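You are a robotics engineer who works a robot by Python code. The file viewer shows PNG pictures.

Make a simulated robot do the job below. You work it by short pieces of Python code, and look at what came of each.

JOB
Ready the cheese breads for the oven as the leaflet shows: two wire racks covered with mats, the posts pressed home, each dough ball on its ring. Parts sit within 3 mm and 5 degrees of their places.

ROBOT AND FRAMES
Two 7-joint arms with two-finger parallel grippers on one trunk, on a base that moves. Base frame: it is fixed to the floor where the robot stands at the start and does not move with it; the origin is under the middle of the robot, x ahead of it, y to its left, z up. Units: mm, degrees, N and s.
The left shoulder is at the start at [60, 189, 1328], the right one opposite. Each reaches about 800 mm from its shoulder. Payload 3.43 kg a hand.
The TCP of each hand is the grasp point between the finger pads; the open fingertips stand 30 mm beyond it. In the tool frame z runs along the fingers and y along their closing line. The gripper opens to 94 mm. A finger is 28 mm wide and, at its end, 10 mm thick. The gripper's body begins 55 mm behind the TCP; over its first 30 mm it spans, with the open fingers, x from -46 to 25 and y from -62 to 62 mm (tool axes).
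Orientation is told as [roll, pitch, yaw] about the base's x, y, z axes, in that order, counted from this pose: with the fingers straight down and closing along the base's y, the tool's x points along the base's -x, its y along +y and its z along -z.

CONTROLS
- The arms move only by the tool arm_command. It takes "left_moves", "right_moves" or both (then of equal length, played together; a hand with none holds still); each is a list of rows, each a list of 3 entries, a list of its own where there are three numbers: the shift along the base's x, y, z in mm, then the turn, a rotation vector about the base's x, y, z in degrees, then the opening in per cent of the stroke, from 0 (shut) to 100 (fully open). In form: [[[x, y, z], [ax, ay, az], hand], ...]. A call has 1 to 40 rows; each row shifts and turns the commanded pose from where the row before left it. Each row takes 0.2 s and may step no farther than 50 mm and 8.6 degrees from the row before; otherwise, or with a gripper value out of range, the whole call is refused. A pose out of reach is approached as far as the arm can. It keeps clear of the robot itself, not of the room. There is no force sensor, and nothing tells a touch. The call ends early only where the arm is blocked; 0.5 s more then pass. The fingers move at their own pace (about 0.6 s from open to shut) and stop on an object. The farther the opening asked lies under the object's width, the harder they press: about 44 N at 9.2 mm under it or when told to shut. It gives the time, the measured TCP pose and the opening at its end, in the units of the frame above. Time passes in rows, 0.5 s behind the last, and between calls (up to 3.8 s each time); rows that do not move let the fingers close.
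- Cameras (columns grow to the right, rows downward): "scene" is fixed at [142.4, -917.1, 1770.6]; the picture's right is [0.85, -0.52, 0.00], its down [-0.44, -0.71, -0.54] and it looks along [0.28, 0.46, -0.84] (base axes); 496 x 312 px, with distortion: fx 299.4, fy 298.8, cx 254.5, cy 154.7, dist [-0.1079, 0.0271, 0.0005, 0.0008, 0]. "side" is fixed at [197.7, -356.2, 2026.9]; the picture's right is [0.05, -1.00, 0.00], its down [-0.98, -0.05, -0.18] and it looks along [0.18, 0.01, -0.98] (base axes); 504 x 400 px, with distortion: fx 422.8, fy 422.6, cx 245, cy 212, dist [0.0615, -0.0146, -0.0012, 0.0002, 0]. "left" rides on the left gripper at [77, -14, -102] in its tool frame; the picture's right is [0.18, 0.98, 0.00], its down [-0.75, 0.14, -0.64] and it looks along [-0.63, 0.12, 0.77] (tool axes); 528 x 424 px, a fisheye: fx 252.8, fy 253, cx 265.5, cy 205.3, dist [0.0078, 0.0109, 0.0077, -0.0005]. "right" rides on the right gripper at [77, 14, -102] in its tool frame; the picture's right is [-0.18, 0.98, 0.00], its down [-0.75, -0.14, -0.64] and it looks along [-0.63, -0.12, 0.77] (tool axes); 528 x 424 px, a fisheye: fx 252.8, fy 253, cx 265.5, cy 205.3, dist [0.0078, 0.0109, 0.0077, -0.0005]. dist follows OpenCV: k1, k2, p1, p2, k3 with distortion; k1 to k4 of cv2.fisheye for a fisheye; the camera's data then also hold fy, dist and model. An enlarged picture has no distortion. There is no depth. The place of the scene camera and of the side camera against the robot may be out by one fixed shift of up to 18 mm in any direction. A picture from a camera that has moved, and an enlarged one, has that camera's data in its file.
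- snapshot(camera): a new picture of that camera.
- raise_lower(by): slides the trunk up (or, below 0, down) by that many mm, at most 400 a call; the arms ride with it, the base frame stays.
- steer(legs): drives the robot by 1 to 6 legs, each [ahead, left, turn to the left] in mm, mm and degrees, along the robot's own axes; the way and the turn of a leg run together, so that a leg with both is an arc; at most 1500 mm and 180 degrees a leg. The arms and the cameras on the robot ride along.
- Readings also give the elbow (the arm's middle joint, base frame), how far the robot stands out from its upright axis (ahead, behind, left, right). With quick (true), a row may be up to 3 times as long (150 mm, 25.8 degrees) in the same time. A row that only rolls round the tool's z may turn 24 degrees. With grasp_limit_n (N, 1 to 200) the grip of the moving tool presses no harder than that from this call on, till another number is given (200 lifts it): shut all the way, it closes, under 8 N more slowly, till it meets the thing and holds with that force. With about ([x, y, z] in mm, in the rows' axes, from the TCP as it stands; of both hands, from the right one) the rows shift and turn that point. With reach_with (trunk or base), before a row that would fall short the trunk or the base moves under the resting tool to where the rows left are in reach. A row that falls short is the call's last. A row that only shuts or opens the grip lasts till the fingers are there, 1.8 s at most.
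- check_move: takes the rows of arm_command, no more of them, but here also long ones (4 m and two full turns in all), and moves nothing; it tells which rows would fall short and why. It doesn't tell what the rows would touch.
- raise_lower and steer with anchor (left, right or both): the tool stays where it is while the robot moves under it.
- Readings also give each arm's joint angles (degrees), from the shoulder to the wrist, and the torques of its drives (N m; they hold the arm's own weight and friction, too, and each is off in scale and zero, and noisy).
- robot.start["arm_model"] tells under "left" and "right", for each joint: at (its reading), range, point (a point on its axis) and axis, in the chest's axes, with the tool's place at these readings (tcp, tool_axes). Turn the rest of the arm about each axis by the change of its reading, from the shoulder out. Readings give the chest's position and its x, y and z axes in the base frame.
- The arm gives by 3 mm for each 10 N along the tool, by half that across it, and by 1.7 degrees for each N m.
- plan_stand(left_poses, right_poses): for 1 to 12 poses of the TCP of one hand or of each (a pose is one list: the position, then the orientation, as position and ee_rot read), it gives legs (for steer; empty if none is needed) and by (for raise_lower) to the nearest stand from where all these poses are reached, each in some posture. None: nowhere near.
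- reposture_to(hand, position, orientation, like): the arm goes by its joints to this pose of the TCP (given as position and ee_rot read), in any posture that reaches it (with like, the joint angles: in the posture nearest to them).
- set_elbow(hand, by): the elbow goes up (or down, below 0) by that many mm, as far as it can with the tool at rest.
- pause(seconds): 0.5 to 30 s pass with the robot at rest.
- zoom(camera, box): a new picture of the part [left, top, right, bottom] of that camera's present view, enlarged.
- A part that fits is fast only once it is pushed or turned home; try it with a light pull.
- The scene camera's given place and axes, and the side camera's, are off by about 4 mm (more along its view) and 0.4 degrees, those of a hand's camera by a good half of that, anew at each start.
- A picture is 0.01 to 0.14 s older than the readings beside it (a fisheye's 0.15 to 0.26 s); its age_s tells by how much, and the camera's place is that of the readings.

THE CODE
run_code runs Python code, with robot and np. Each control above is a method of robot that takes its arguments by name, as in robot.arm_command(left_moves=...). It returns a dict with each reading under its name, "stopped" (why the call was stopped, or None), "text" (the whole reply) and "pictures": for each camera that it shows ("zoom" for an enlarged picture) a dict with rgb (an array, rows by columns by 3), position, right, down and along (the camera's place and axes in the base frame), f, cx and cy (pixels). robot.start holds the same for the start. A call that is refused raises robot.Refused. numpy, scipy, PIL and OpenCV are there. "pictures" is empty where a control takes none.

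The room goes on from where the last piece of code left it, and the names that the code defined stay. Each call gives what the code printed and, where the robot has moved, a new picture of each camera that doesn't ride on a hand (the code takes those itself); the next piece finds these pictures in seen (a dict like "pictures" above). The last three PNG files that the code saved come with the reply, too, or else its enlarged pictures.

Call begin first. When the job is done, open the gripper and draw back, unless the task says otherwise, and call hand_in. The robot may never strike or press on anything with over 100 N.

Request:
begin()

```text
The code runs in /workdir/runs/start0.
t: 0.0
left_position: [409.4, -55.6, 1099.7]
left_ee_rot: [0.1, 0.0, -0.1]
left_opening: 94.0
left_joint angles: [-34.6, 42.6, 8.6, 97.1, 0.1, 31.7, 34.5]
left_joint torques: [-0.09, -16.81, -7.39, -3.29, 0.01, -0.13, 0.05]
left_elbow: [269.6, 46.8, 1517.5]
right_position: [68.2, -548.9, 1152.2]
right_ee_rot: [0.0, 0.1, -0.1]
right_opening: 94.2
right_joint angles: [88.8, 18.8, 24.0, 105.5, 0.0, 31.6, -88.8]
right_joint torques: [0.09, -9.58, -10.03, -2.35, -0.12, -0.04, 0.04]
right_elbow: [64.7, -372.6, 1571.2]
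trunk travel left (down, up): [-900.0, 90.0]
robot x, y, heading: [3.2, -2.9, 0.3]
stands out: [465.0, 230.0, 278.0, 609.0]
chest position: [0.1, -1.4, 1328.3]
chest axes: [[1.0, 0.0, -0.0007], [0.0, 1.0, 0.0018], [0.0007, -0.0018, 1.0]]
at 0 s; pictures: scene, side
```

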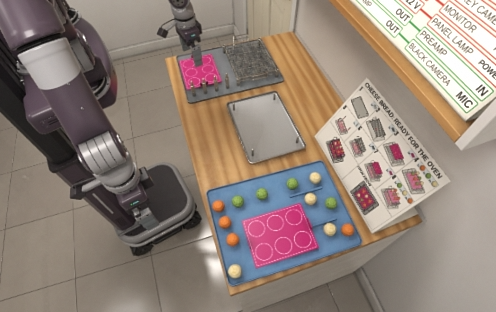

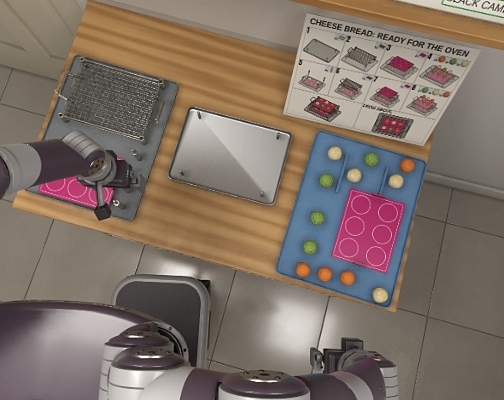

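```python
from PIL import Image
import cv2, json
def save(p,name):
    Image.fromarray(p['rgb']).save(name)
print(robot.start.keys())
print(robot.start['arm_model'])
r=robot.zoom(camera='side',box=[275,5,485,150]); p=r['pictures']['zoom']; print(p['rgb'].shape, {k:v for k,v in p.items() if k!='rgb'}); save(p,'a.png')
r=robot.zoom(camera='scene',box=[305,70,460,240]); p=r['pictures']['zoom']; save(p,'b.png')
r=robot.zoom(camera='side',box=[20,40,200,230]); p=r['pictures']['zoom']; save(p,'c.png')
```

```text
dict_keys(['stopped', 'text', 't', 'left_position', 'left_ee_rot', 'left_opening', 'left_joint angles', 'left_joint torques', 'left_elbow', 'right_position', 'right_ee_rot', 'right_opening', 'right_joint angles', 'right_joint torques', 'right_elbow', 'trunk travel left (down, up)', 'robot x, y, heading', 'stands out', 'chest position', 'chest axes', 'pictures', 'arm_model'])
{'left': {'at': [-34.6, 42.58, 8.59, 97.13, 0.13, 31.67, 34.46], 'range': [[-129.0, 129.0], [-18.0, 155.0], [-26.0, 95.0], [2.0, 147.0], [-164.0, 164.0], [-115.0, 55.0], [-172.0, 172.0]], 'point': [[59.2, 191.1, -99.9], [59.1, 191.2, 0.1], [147.5, 130.5, 117.2], [267.1, 48.0, 189.9], [328.9, 5.3, 134.7], [408.5, -49.9, -21.7], [408.6, -50.1, -91.7]], 'axis': [[-0.0007, 0.0018, 1.0], [0.5679, 0.8231, -0.0011], [0.5679, 0.8231, -0.0011], [0.5679, 0.8231, -0.0011], [-0.4331, 0.3, 0.8499], [0.5663, 0.8242, -0.0024], [-0.0005, 0.0032, 1.0]], 'slides': [False, False, False, False, False, False, False], 'tcp': [408.6, -50.5, -226.7], 'tool_axes': [[-1.0, 0.0005, -0.0005], [0.0005, 1.0, -0.0032], [0.0005, -0.0032, -1.0]]}, 'right': {'at': [88.81, 18.84, 24.0, 105.47, -0.01, 31.64, -88.81], 'range': [[-129.0, 129.0], [-18.0, 155.0], [-26.0, 95.0], [2.0, 147.0], [-164.0, 164.0], [-115.0, 55.0], [-172.0, 172.0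]], 'point': [[59.2, -186.6, -99.2], [59.1, -186.4, 0.8], [60.1, -237.4, 151.1], [62.8, -370.6, 244.2], [64.4, -445.7, 188.9], [66.5, -542.5, 32.6], [66.6, -542.7, -37.4]], 'axis': [[0.0007, -0.0018, -1.0], [0.9998, 0.0208, 0.0006], [0.9998, 0.0208, 0.0006], [0.9998, 0.0208, 0.0006], [0.0115, -0.5267, -0.85], [0.9998, 0.0209, 0.0006], [0.0006, -0.0027, -1.0]], 'slides': [False, False, False, False, False, False, False], 'tcp': [66.7, -543.1, -172.4], 'tool_axes': [[-1.0, -0.0001, -0.0006], [-0.0001, 1.0, -0.0027], [0.0006, -0.0027, -1.0]]}}
(396, 504, 3) {'position': array([ 197.7, -356.2, 2026.9]), 'right': array([ 0.0478, -0.9989,  0.    ]), 'down': array([-0.9833, -0.0471, -0.176 ]), 'along': array([ 0.1758,  0.0084, -0.9844]), 'f': 1034.6, 'cx': -72.3, 'cy': 514.5, 'age_s': 0.043}
at 0 s; pictures: a.png, b.png, c.png
```

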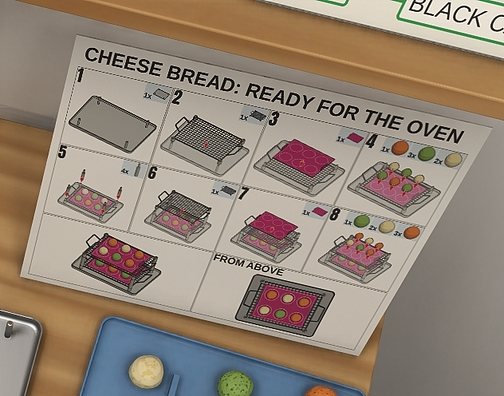

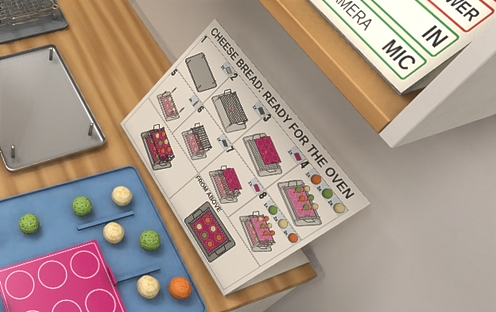

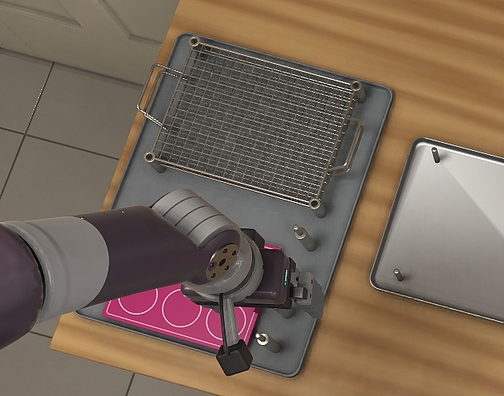

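```python
def zm(cam,box,name,scale=2):
    r=robot.zoom(camera=cam,box=box); p=r['pictures']['zoom']
    im=Image.fromarray(p['rgb']); im=im.resize((int(im.width*scale),int(im.height*scale)),Image.LANCZOS); im.save(name); return p
zm('side',[295,22,380,90],'a.png')
zm('side',[380,38,465,106],'b.png')
zm('side',[345,85,435,150],'c.png')
```

```text
at 0 s; pictures: a.png, b.png, c.png
```

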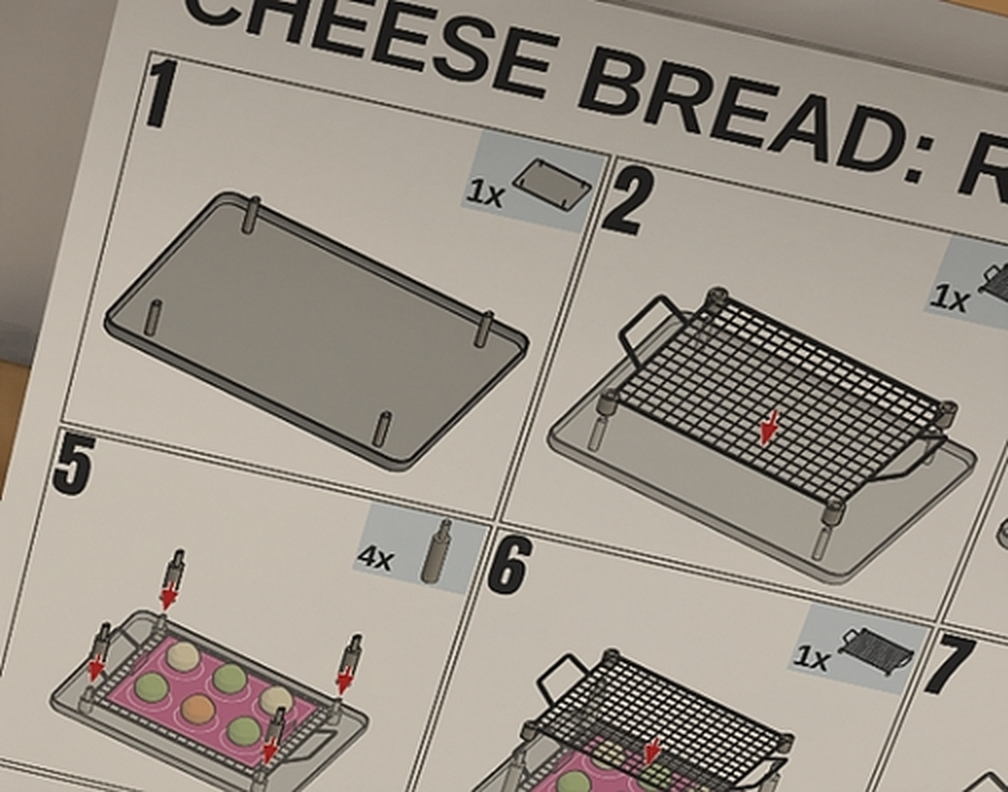

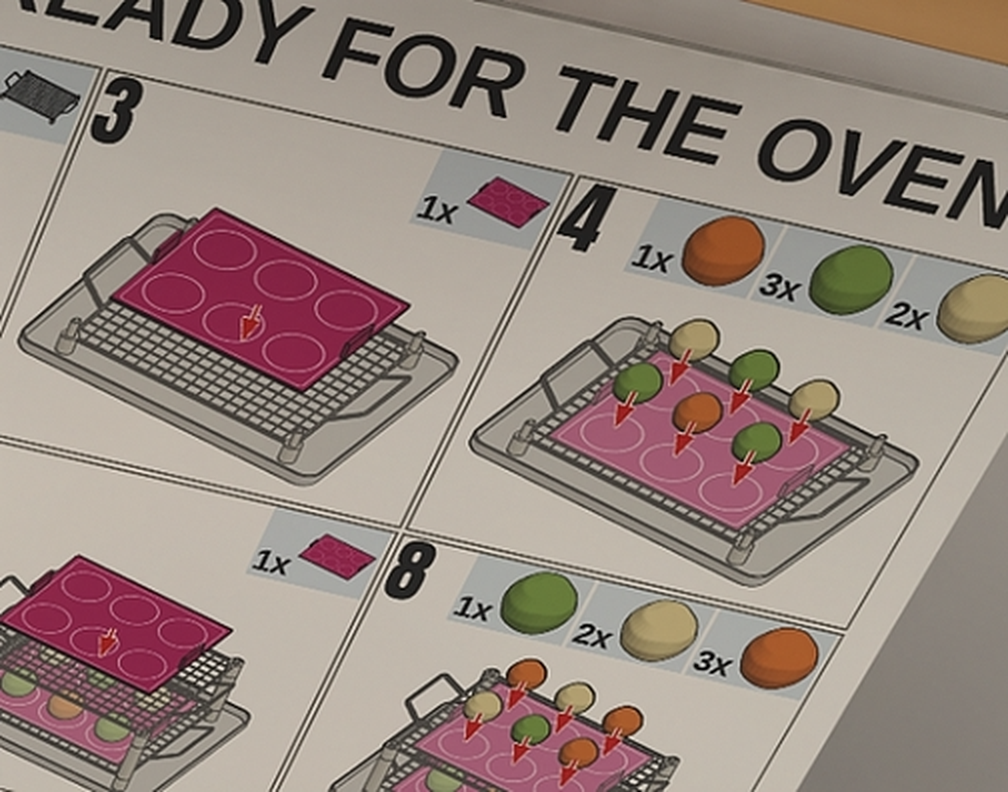

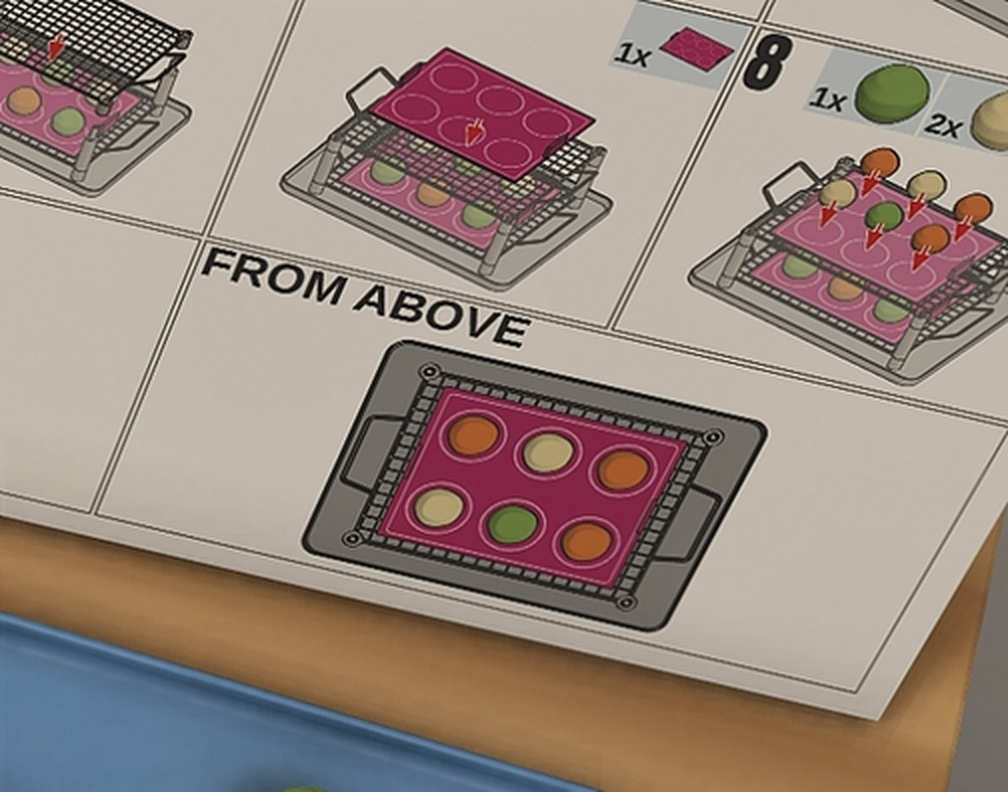

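```python
zm('side',[283,58,368,128],'a.png')
zm('side',[265,120,440,320],'b.png')
zm('scene',[165,20,295,112],'c.png')
```

```text
at 0 s; pictures: a.png, b.png, c.png
```

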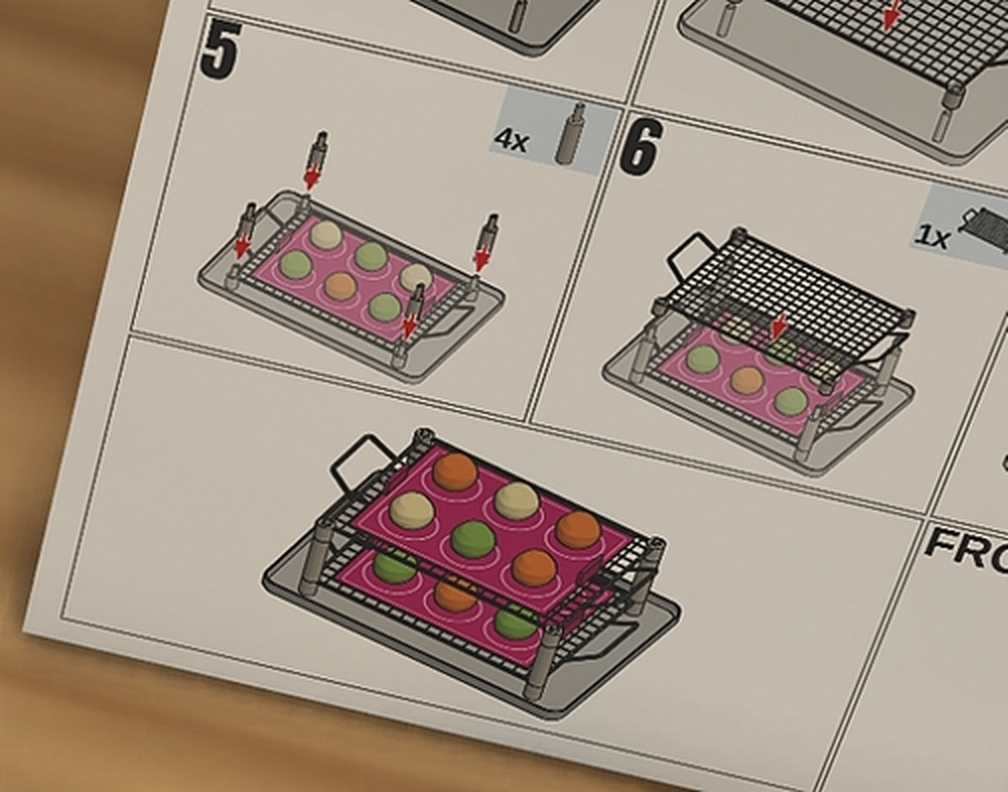

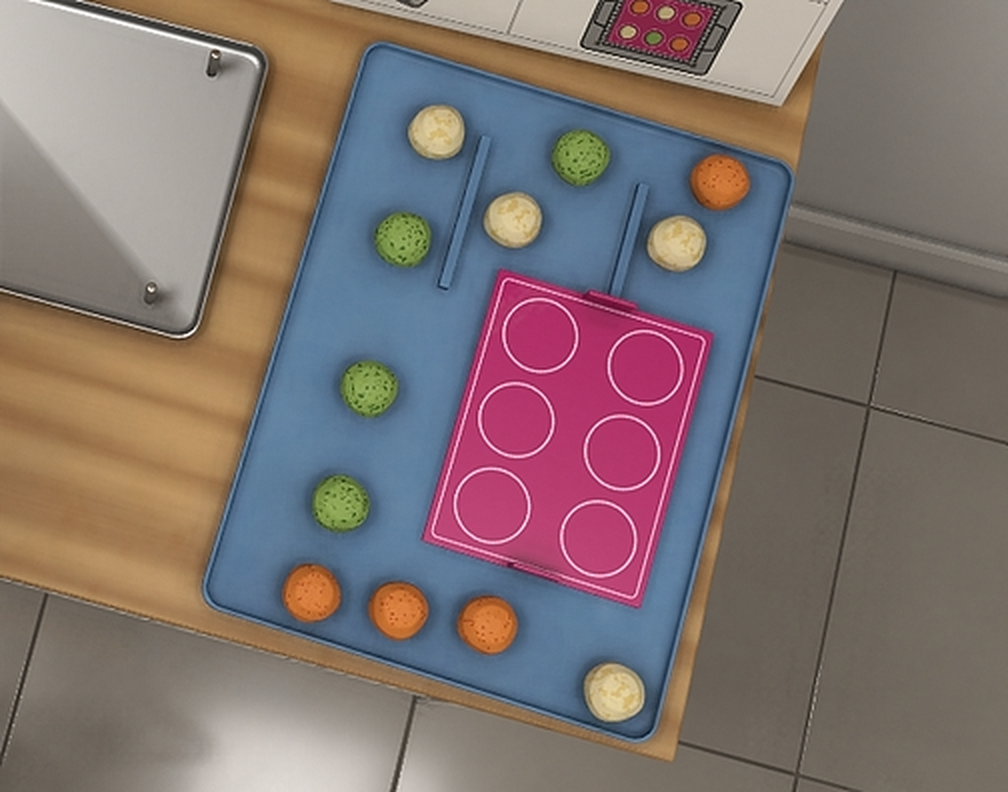

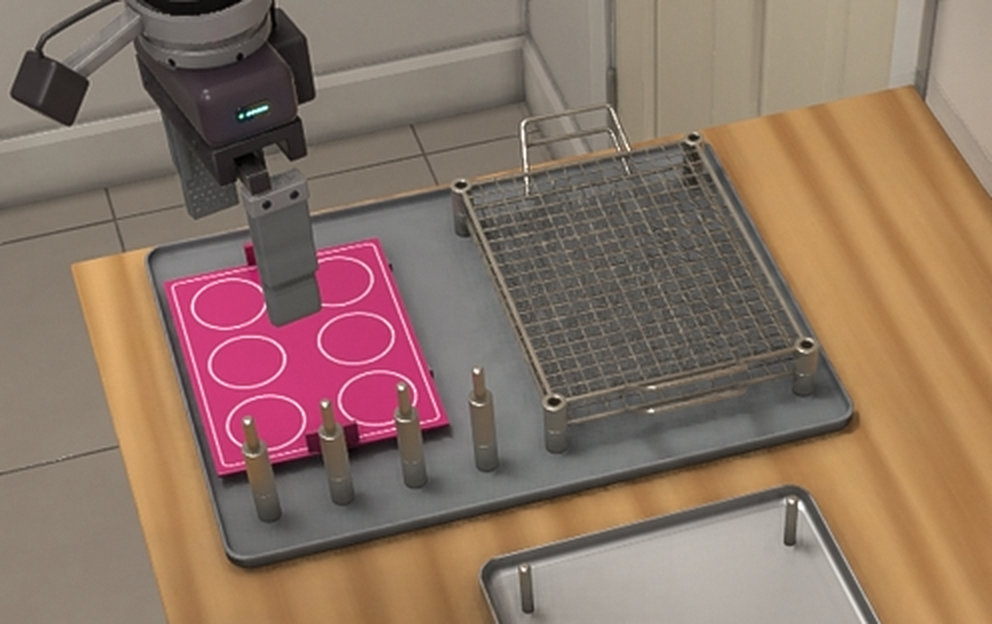

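```python
def snap(cam,name=None,scale=2):
    r=robot.snapshot(camera=cam); p=r['pictures'][cam]
    if name:
        im=Image.fromarray(p['rgb']); im=im.resize((int(im.width*scale),int(im.height*scale)),Image.LANCZOS); im.save(name)
    return p
p=snap('left','a.png'); print({k:v for k,v in p.items() if k!='rgb'})
p=snap('right','b.png'); print({k:v for k,v in p.items() if k!='rgb'})
zm('scene',[200,80,330,175],'c.png')
```

```text
{'position': array([ 332.8,  -69.7, 1201.5]), 'right': array([-1.837e-01,  9.830e-01,  4.000e-04]), 'down': array([0.7541, 0.1407, 0.6415]), 'along': array([ 0.6306,  0.1181, -0.7671]), 'f': 252.8, 'cx': 265.5, 'cy': 205.3, 'fy': 253.0, 'dist': array([ 0.0078,  0.0109,  0.0077, -0.0005]), 'model': 'fisheye', 'age_s': 0.247}
{'position': array([  -7.7, -532.1, 1255.1]), 'right': array([1.836e-01, 9.830e-01, 9.000e-04]), 'down': array([ 0.7538, -0.1414,  0.6417]), 'along': array([ 0.6309, -0.1171, -0.7669]), 'f': 252.8, 'cx': 265.5, 'cy': 205.3, 'fy': 253.0, 'dist': array([ 0.0078,  0.0109,  0.0077, -0.0005]), 'model': 'fisheye', 'age_s': 0.193}
at 0 s; pictures: a.png, b.png, c.png
```

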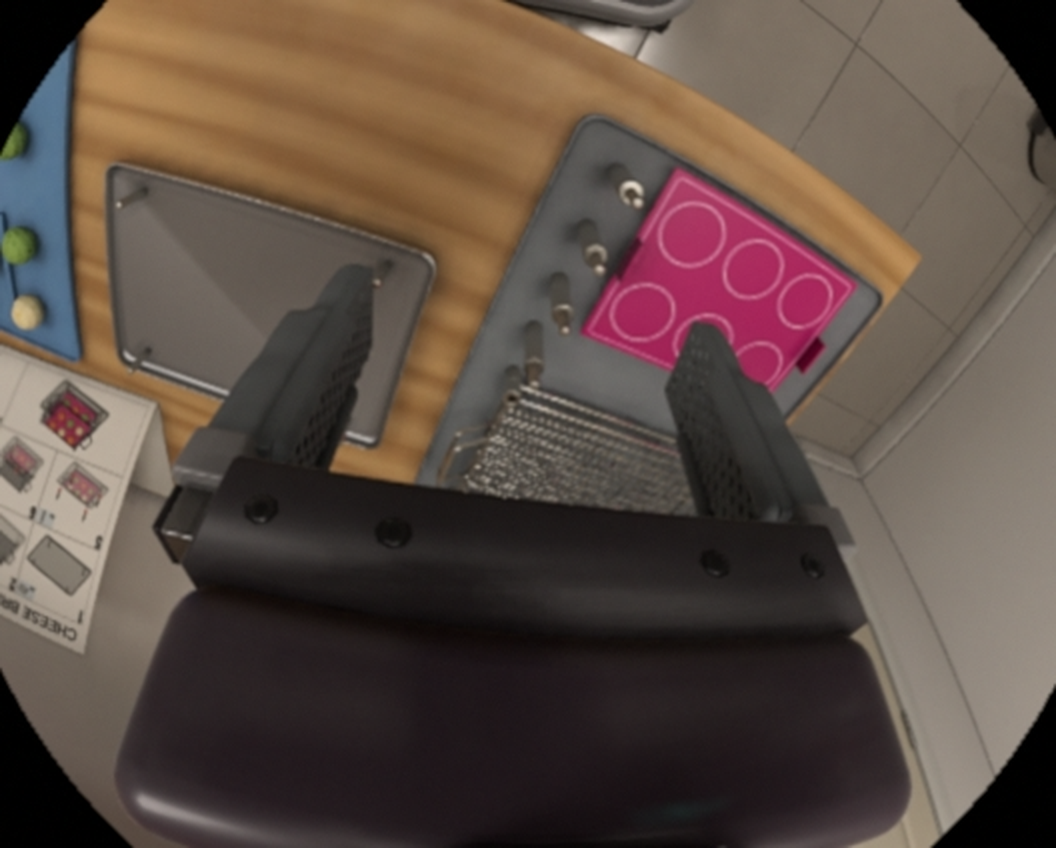

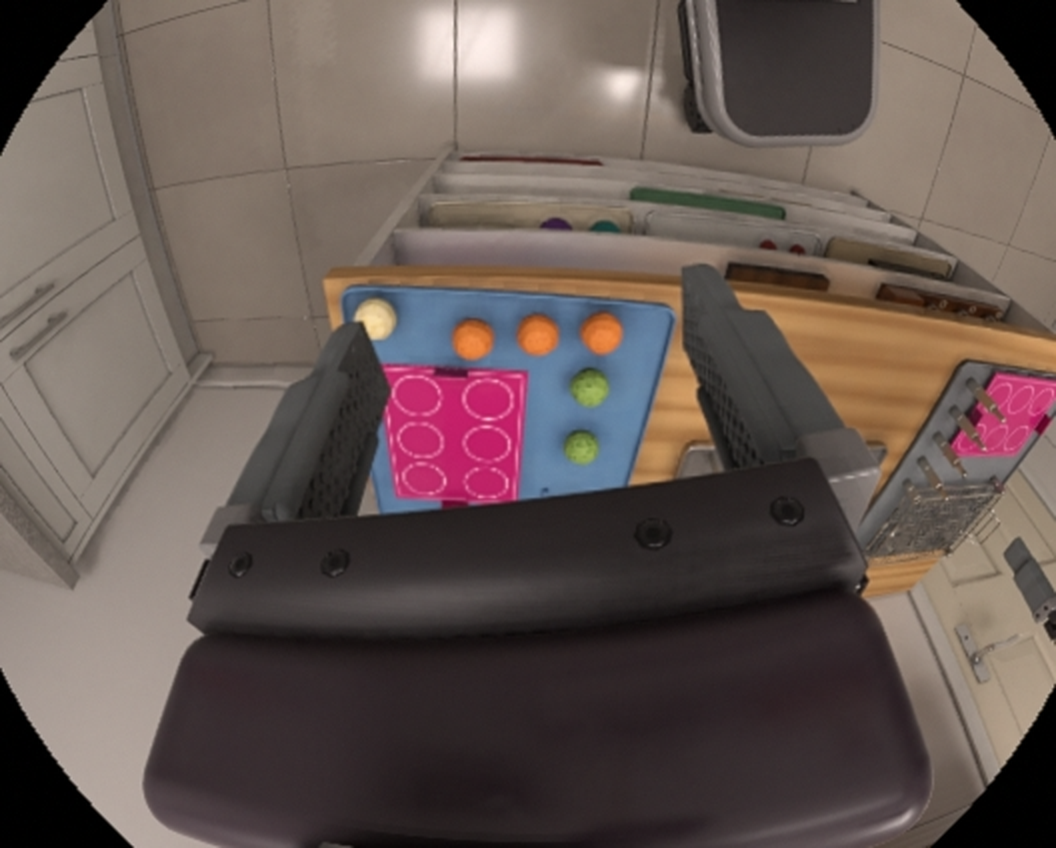

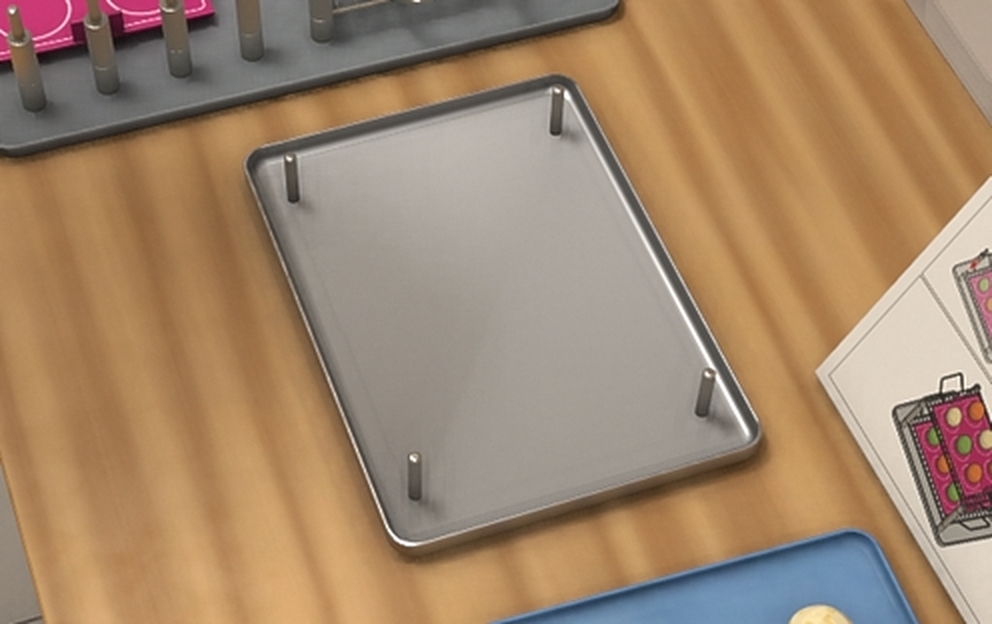

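```python
from scipy.spatial.transform import Rotation as Rot
from scipy.optimize import least_squares
np.set_printoptions(precision=2,suppress=True,linewidth=150)
def camR(p):
    R=np.array([p['right'],p['down'],p['along']],float)
    U,S,Vt=np.linalg.svd(R); return U@Vt
def ray(p,u,v):
    f=p['f']; fy=p.get('fy',f)
    K=np.array([[f,0,p['cx']],[0,fy,p['cy']],[0,0,1.]])
    pt=np.array([[[u,v]]],float)
    if p.get('model')=='fisheye':
        x,y=cv2.fisheye.undistortPoints(pt,K,np.array(p['dist'],float))[0,0]
    elif 'dist' in p and p['dist'] is not None:
        x,y=cv2.undistortPoints(pt,K,np.array(p['dist'],float))[0,0]
    else:
        x,y=(u-p['cx'])/f,(v-p['cy'])/fy
    d=camR(p).T@np.array([x,y,1.]); return np.array(p['position'],float),d/np.linalg.norm(d)
def proj(p,X):
    X=np.atleast_2d(np.array(X,float)); Xc=(X-np.array(p['position']))@camR(p).T
    f=p['f']; fy=p.get('fy',f)
    K=np.array([[f,0,p['cx']],[0,fy,p['cy']],[0,0,1.]])
    if p.get('model')=='fisheye':
        uv,_=cv2.fisheye.projectPoints(Xc[None],np.zeros(3),np.zeros(3),K,np.array(p['dist'],float)); return uv[0]
    elif 'dist' in p and p['dist'] is not None:
        uv,_=cv2.projectPoints(Xc,np.zeros(3),np.zeros(3),K,np.array(p['dist'],float)); return uv[:,0]
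    return np.c_[f*Xc[:,0]/Xc[:,2]+p['cx'],fy*Xc[:,1]/Xc[:,2]+p['cy']]
def onz(p,u,v,z):
    o,d=ray(p,u,v); return o+d*(z-o[2])/d[2]
def tri(rays):
    A=np.zeros((3,3));b=np.zeros(3)
    for o,d in rays:
        M=np.eye(3)-np.outer(d,d);A+=M;b+=M@o
    X=np.linalg.solve(A,b)
    return X,[float(np.linalg.norm((np.eye(3)-np.outer(d,d))@(X-o))) for o,d in rays]
def s2(u,v): return ((u+.5)/2-.5,(v+.5)/2-.5)
pA=zm('scene',[200,80,330,175],'a.png')
pB=zm('side',[160,95,305,215],'b.png')
print({k:v for k,v in seen['side'].items() if k!='rgb'} if 'seen' in globals() and seen else None)
print({k:v for k,v in robot.start['pictures']['side'].items() if k!='rgb'})
```

```text
{'position': array([ 197.7, -356.2, 2026.9]), 'right': array([ 0.05, -1.  ,  0.  ]), 'down': array([-0.98, -0.05, -0.18]), 'along': array([ 0.18,  0.01, -0.98]), 'f': 422.8, 'cx': 245.0, 'cy': 212.0, 'fy': 422.6, 'dist': array([ 0.06, -0.01, -0.  ,  0.  ,  0.  ]), 'model': 'radial', 'age_s': 0.043}
{'position': array([ 197.7, -356.2, 2026.9]), 'right': array([ 0.05, -1.  ,  0.  ]), 'down': array([-0.98, -0.05, -0.18]), 'along': array([ 0.18,  0.01, -0.98]), 'f': 422.8, 'cx': 245.0, 'cy': 212.0, 'fy': 422.6, 'dist': array([ 0.06, -0.01, -0.  ,  0.  ,  0.  ]), 'model': 'radial', 'age_s': 0.043}
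at 0 s; pictures: a.png, b.png
```

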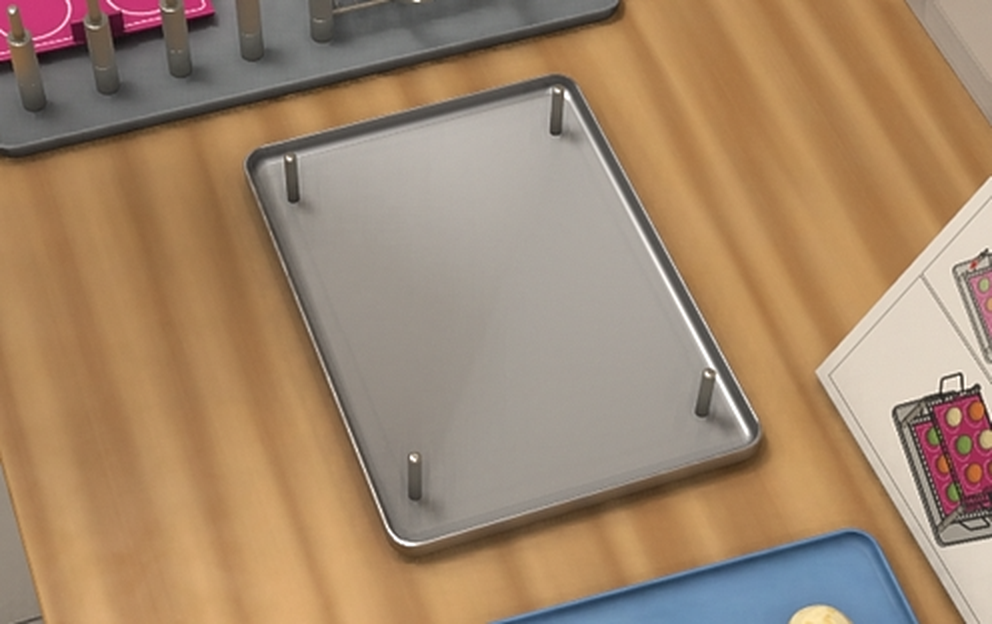

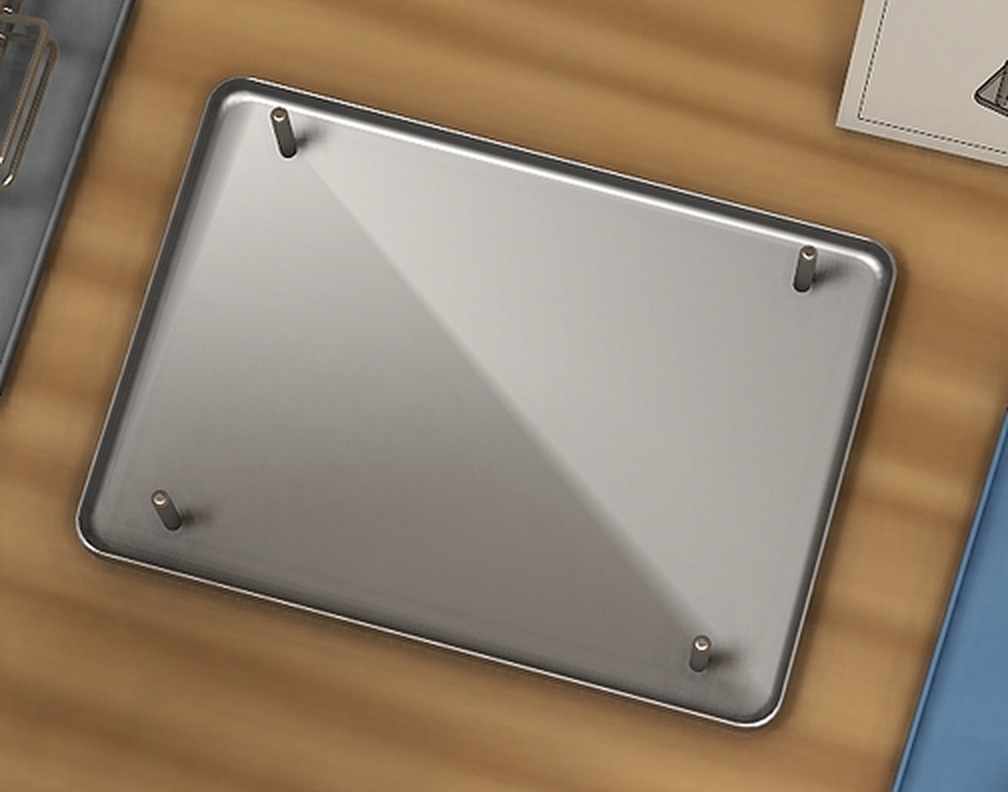

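```python
def T2(*obs):
    return tri([ray(p,*s2(u,v)) for p,u,v in obs])
for n,a,b in [('NL',(291,157),(160,497)),('FL',(558,90),(279,114)),('FR',(709,372),(808,252)),('NR',(414,457),(702,643)),
  ('NLb',(294,197),(173,522)),('FLb',(555,130),(289,149)),('FRb',(702,411),(803,284)),('NRb',(415,495),(699,663))]:
    print(n,T2((pA,*a),(pB,*b)))
pC=zm('scene',[165,20,295,112],'a.png')
pD=zm('side',[20,40,200,230],'b.png')
pE=zm('scene',[195,150,375,295],'c.png')
pF=robot.zoom(camera='side',box=[265,120,440,320])['pictures']['zoom']
```

```text
NL (array([ 512.99, -156.73,  861.96]), [3.56052347984615, 3.5605234798459358])
FL (array([ 689.5 , -195.84,  861.39]), [3.936037888579197, 3.9360378885791834])
FR (array([ 637.4 , -431.13,  862.15]), [3.0529974848982766, 3.0529974848983144])
NR (array([ 460.06, -392.12,  862.15]), [3.3543548650274904, 3.3543548650275015])
NLb (array([ 512.25, -157.06,  824.98]), [3.2886840448151142, 3.288684044815155])
FLb (array([ 688.65, -196.64,  825.35]), [3.569023272171349, 3.5690232721712887])
FRb (array([ 637.02, -431.97,  823.91]), [2.7441903309741495, 2.7441903309739524])
NRb (array([ 460.14, -392.44,  822.73]), [3.2119096026084417, 3.211909602608262])
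at 0 s; pictures: a.png, b.png, c.png
```

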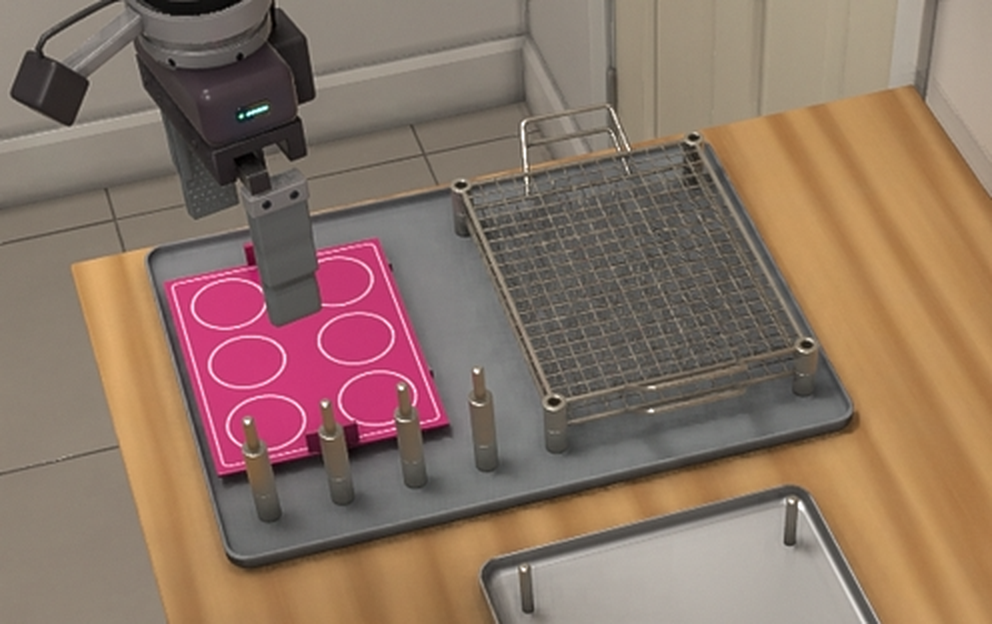

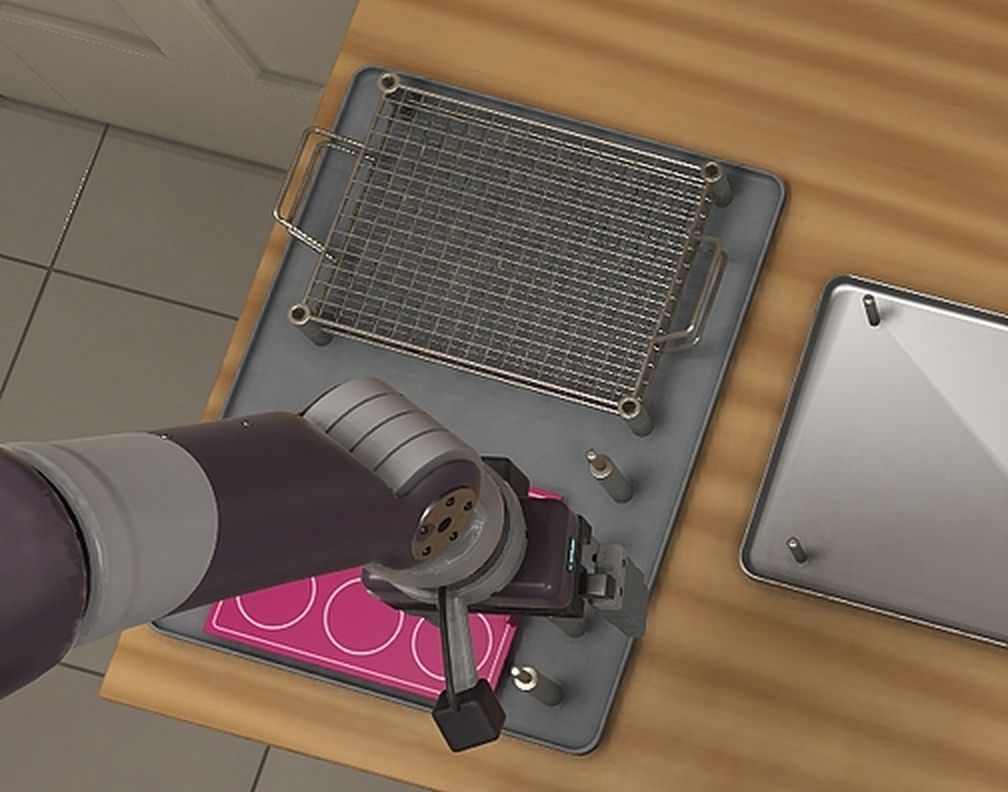

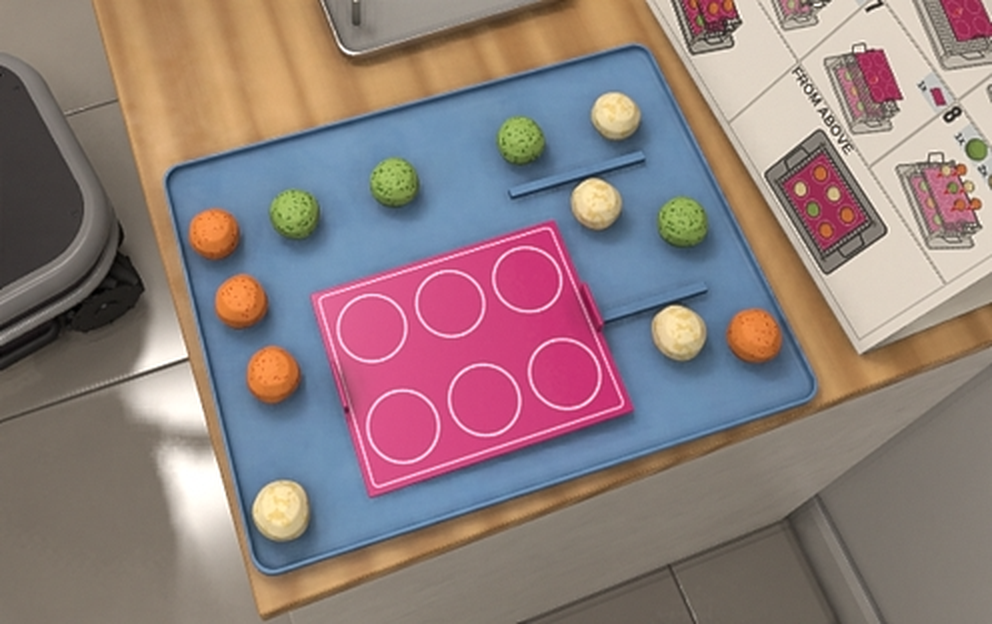

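```python
for n,a,b in [('rNL',(460,185),(298,314)),('rFL',(694,137),(389,82)),('rFR',(806,344),(711,171)),('rNR',(553,401),(629,407)),
 ('post4',(477,369),(591,454)),('post1',(247,419),(515,670)),('hLn',(523,121),(275,214)),('hLf',(609,105),(309,129)),('hRn',(647,386),(692,337)),('hRf',(745,366),(722,241)),
 ('matNL',(165,282),(206,633)),('tableNL',(73,263),(101,696)),('matFR',(449,425),(563,497))]:
    print(n,T2((pC,*a),(pD,*b)))
balls0={}
for n,a,b in [('W1',(615,116),(436,131)),('G1',(521,140),(402,239)),('W2',(596,203),(513,220)),('G2',(683,222),(580,157)),('W3',(679,333),(677,243)),('O1',(754,335),(720,182)),
 ('G3',(393,182),(369,388)),('G4',(295,214),(340,502)),('O2',(214,234),(311,592)),('O3',(241,301),(398,610)),('O4',(273,374),(487,625)),('W4',(281,510),(614,692)),
 ('m1',(311,296),(423,540)),('m2',(553,221),(499,269)),('m3',(633,412),(713,333)),('m4',(370,495),(640,606)),('tNR',(263,617),(674,759))]:
    X,e=T2((pE,*a),(pF,*b)); print(n,X,e[0]); balls0[n]=X
```

```text
rNL (array([657.95, 197.56, 862.93]), [4.396946996207624, 4.396946996207718])
rFL (array([833.99, 154.03, 864.18]), [4.116111021755448, 4.116111021755518])
rFR (array([778.14, -79.32, 863.62]), [3.639225845873895, 3.639225845874215])
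rNR (array([601.59, -37.84, 864.46]), [3.9378987596262958, 3.937898759626267])
post4 (array([553.13, -27.49, 906.97]), [4.042707328765371, 4.042707328765355])
post1 (array([406.23,   7.2 , 908.  ]), [4.180739989780659, 4.180739989780619])
hLn (array([720.72, 211.84, 884.9 ]), [4.388470723068893, 4.388470723069338])
hLf (array([785.57, 196.92, 883.45]), [4.081578531620251, 4.081578531620066])
hRn (array([646.02, -83.1 , 890.3 ]), [1.8971646504851922, 1.897164650484968])
hRf (array([716.1 , -96.36, 885.75]), [3.6266992013946826, 3.626699201394506])
matNL (array([436.32, 244.62, 836.24]), [3.3995303473291365, 3.3995303473291827])
tableNL (array([391.37, 318.56, 821.39]), [3.6210949446454093, 3.6210949446453884])
matFR (array([545.34,  11.22, 831.32]), [3.993839392845415, 3.9938393928454023])
W1 [ 594.86 -597.71  836.25] 2.974072591390251
G1 [ 512.1  -574.11  835.99] 2.3696780768696013
W2 [ 529.78 -654.5   838.26] 2.2793591049223347
G2 [ 581.   -704.37  835.5 ] 2.193415601681329
W3 [ 518.9  -774.92  835.39] 2.339242546896764
O1 [ 566.55 -806.71  836.65] 2.0970339421102917
G3 [ 399.01 -551.47  838.71] 3.4446653587983898
G4 [ 316.15 -532.86  836.36] 3.6255113520003417
O2 [ 251.59 -513.86  836.73] 3.749434011707109
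O3 [ 242.58 -575.14  837.44] 3.108006426560604
O4 [ 235.58 -638.02  835.84] 2.7413309080659296
W4 [ 193.03 -726.66  835.94] 3.3181646382438115
m1 [ 293.8  -595.08  821.85] 3.047214164458138
m2 [ 494.08 -646.44  829.54] 2.8691377434053504
m3 [ 454.2  -803.09  826.75] 2.9815520436856544
m4 [ 254.08 -749.23  823.75] 3.204216943095856
tNR [ 148.35 -776.97  809.66] 3.3921995677815926
at 0 s; pictures: none, as the robot has not moved
```

```python
ps=robot.start['pictures']['side']; pc=robot.start['pictures']['scene']
for a,b in [((195,205),(208,290)),((168,166),(117,283))]:
    print(tri([ray(pc,*a),ray(ps,*b)]))
pG=zm('side',[90,230,240,350],'a.png')
pH=zm('scene',[100,150,240,270],'b.png')
R0=np.diag([-1.,1,-1])
def e2R(e): return Rot.from_euler('xyz',e,degrees=True).as_matrix()@R0
def R2e(R): return Rot.from_matrix(R@R0.T).as_euler('xyz',degrees=True)
for pit in [0,-15,-30]:
    r=robot.plan_stand(left_poses=[[753,204,900,0,pit,-12.5],[753,204,960,0,pit,-12.5]],right_poses=[[681,-90,900,0,pit,-12.5],[681,-90,960,0,pit,-12.5]])
    print(pit,r['text'])
```

```text
(array([ 193.33, -210.21,  301.57]), [11.926566676011428, 11.926566676011324])
(array([186.12, 208.43, 126.67]), [6.258623850688916, 6.258623850688884])
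0 legs: [[600.0, 525.0, 0.0], [0.0, 0.0, -15.0]]
by: -200.0
-15 legs: [[600.0, 525.0, 0.0], [0.0, 0.0, -15.0]]
by: -200.0
-30 legs: [[75.0, 150.0, 0.0], [0.0, 0.0, -15.0]]
by: -200.0
at 0 s; pictures: scene, side, a.png, b.png
```

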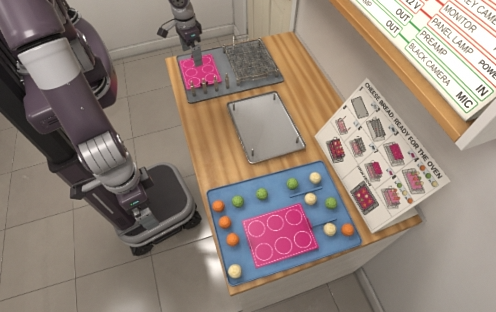

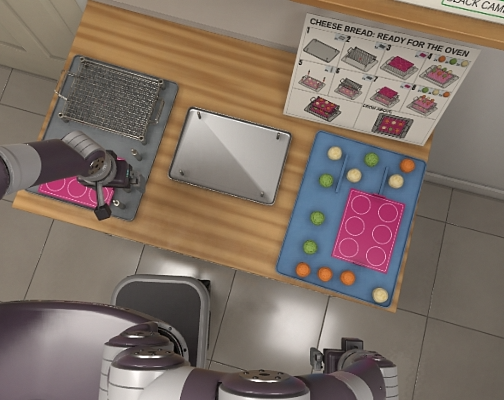

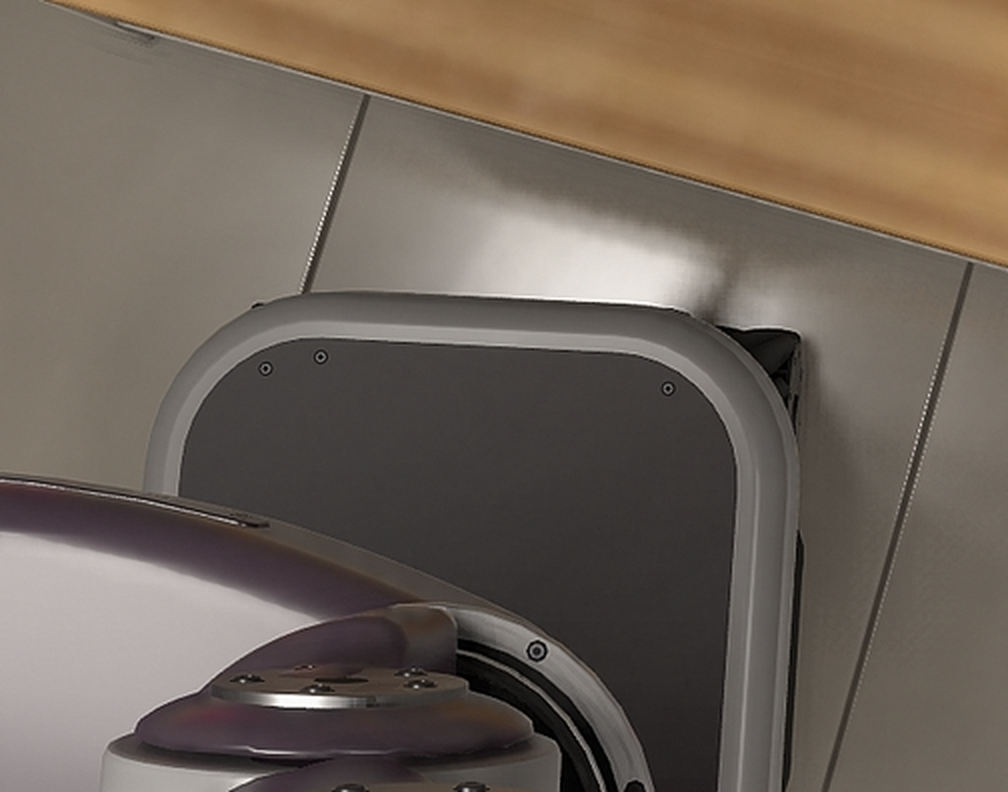

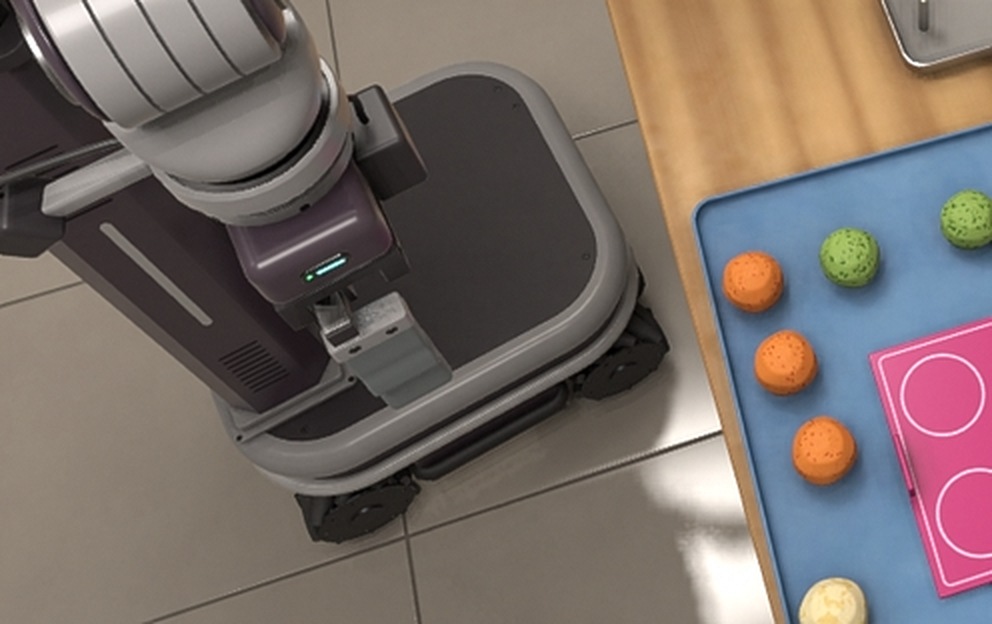

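```python
print(T2((pG,668,388),(pH,586,256)),T2((pG,266,369),(pH,498,89)), onz(pG,*s2(500,296),200), onz(pG,*s2(790,330),70))
AM=robot.start['arm_model']
def fk(h,q,pts=False):
    m=AM[h]; T=np.eye(4); P=[]
    for i in range(7):
        a=np.array(m['axis'][i]);a=a/np.linalg.norm(a);p=np.array(m['point'][i])
        P.append(T[:3,:3]@p+T[:3,3])
        R=Rot.from_rotvec(a*np.radians(q[i]-m['at'][i])).as_matrix()
        Ti=np.eye(4);Ti[:3,:3]=R;Ti[:3,3]=p-R@p;T=T@Ti
    pos=T[:3,:3]@np.array(m['tcp'])+T[:3,3]; R=T[:3,:3]@np.array(m['tool_axes']).T
    return (pos,R,np.array(P)) if pts else (pos,R)
def ik(h,pos,R,q0=None):
    m=AM[h]; lo=np.array(m['range'])[:,0]+1;hi=np.array(m['range'])[:,1]-1
    q0=np.clip(np.array(m['at'] if q0 is None else q0,float),lo+.01,hi-.01)
    def f(q):
        p,Rr=fk(h,q); return np.r_[p-pos,200*Rot.from_matrix(Rr@R.T).as_rotvec(),0.005*(q-q0)]
    s=least_squares(f,q0,bounds=(lo,hi)); return s.x,np.linalg.norm(s.fun[:6])
for chz in [1250,1200,1150,1100]:
  for pit in [0,-10,-20,-30]:
    out=[]
    for u in [560,600,640,680,720]:
        q,e=ik('left',np.array([u,150,900-chz]),e2R([0,pit,0]),[0,70,10,50,0,40,0]); out.append(round(e,1))
    print(chz,pit,out)
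```

```text
(array([ 177.1 , -127.87,  233.32]), [5.976111198587375, 5.976111198587396]) (array([176.99, 125.93, 234.38]), [5.732516782417661, 5.7325167824176875]) [235.89 -11.64 200.  ] [ 225.03 -188.82   70.  ]
1250 0 [np.float64(0.0), np.float64(0.0), np.float64(11.9), np.float64(35.0), np.float64(60.8)]
1250 -10 [np.float64(0.0), np.float64(0.0), np.float64(0.0), np.float64(8.6), np.float64(37.0)]
1250 -20 [np.float64(0.0), np.float64(0.0), np.float64(0.0), np.float64(0.0), np.float64(14.5)]
1250 -30 [np.float64(0.0), np.float64(0.0), np.float64(0.0), np.float64(0.0), np.float64(0.0)]
1200 0 [np.float64(0.0), np.float64(0.0), np.float64(11.8), np.float64(32.9), np.float64(56.2)]
1200 -10 [np.float64(0.0), np.float64(0.0), np.float64(0.0), np.float64(4.4), np.float64(29.8)]
1200 -20 [np.float64(0.0), np.float64(0.0), np.float64(0.0), np.float64(0.0), np.float64(6.0)]
1200 -30 [np.float64(0.0), np.float64(0.0), np.float64(0.0), np.float64(0.0), np.float64(0.0)]
1150 0 [np.float64(0.0), np.float64(0.0), np.float64(15.3), np.float64(34.7), np.float64(56.1)]
1150 -10 [np.float64(0.0), np.float64(0.0), np.float64(0.0), np.float64(5.1), np.float64(27.9)]
1150 -20 [np.float64(0.0), np.float64(0.0), np.float64(0.0), np.float64(0.0), np.float64(1.3)]
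1150 -30 [np.float64(0.0), np.float64(0.0), np.float64(0.0), np.float64(0.0), np.float64(0.0)]
1100 0 [np.float64(0.0), np.float64(4.9), np.float64(21.7), np.float64(39.7), np.float64(59.5)]
1100 -10 [np.float64(0.0), np.float64(0.0), np.float64(0.0), np.float64(9.5), np.float64(30.3)]
1100 -20 [np.float64(0.0), np.float64(0.0), np.float64(0.0), np.float64(0.0), np.float64(1.9)]
1100 -30 [np.float64(0.0), np.float64(0.0), np.float64(0.0), np.float64(0.0), np.float64(0.0)]
at 0 s; pictures: none, as the robot has not moved
```

```python
pI=zm('side',[300,0,504,160],'a.png')
pJ=zm('scene',[300,0,496,170],'b.png')
```

```text
at 0 s; pictures: a.png, b.png
```

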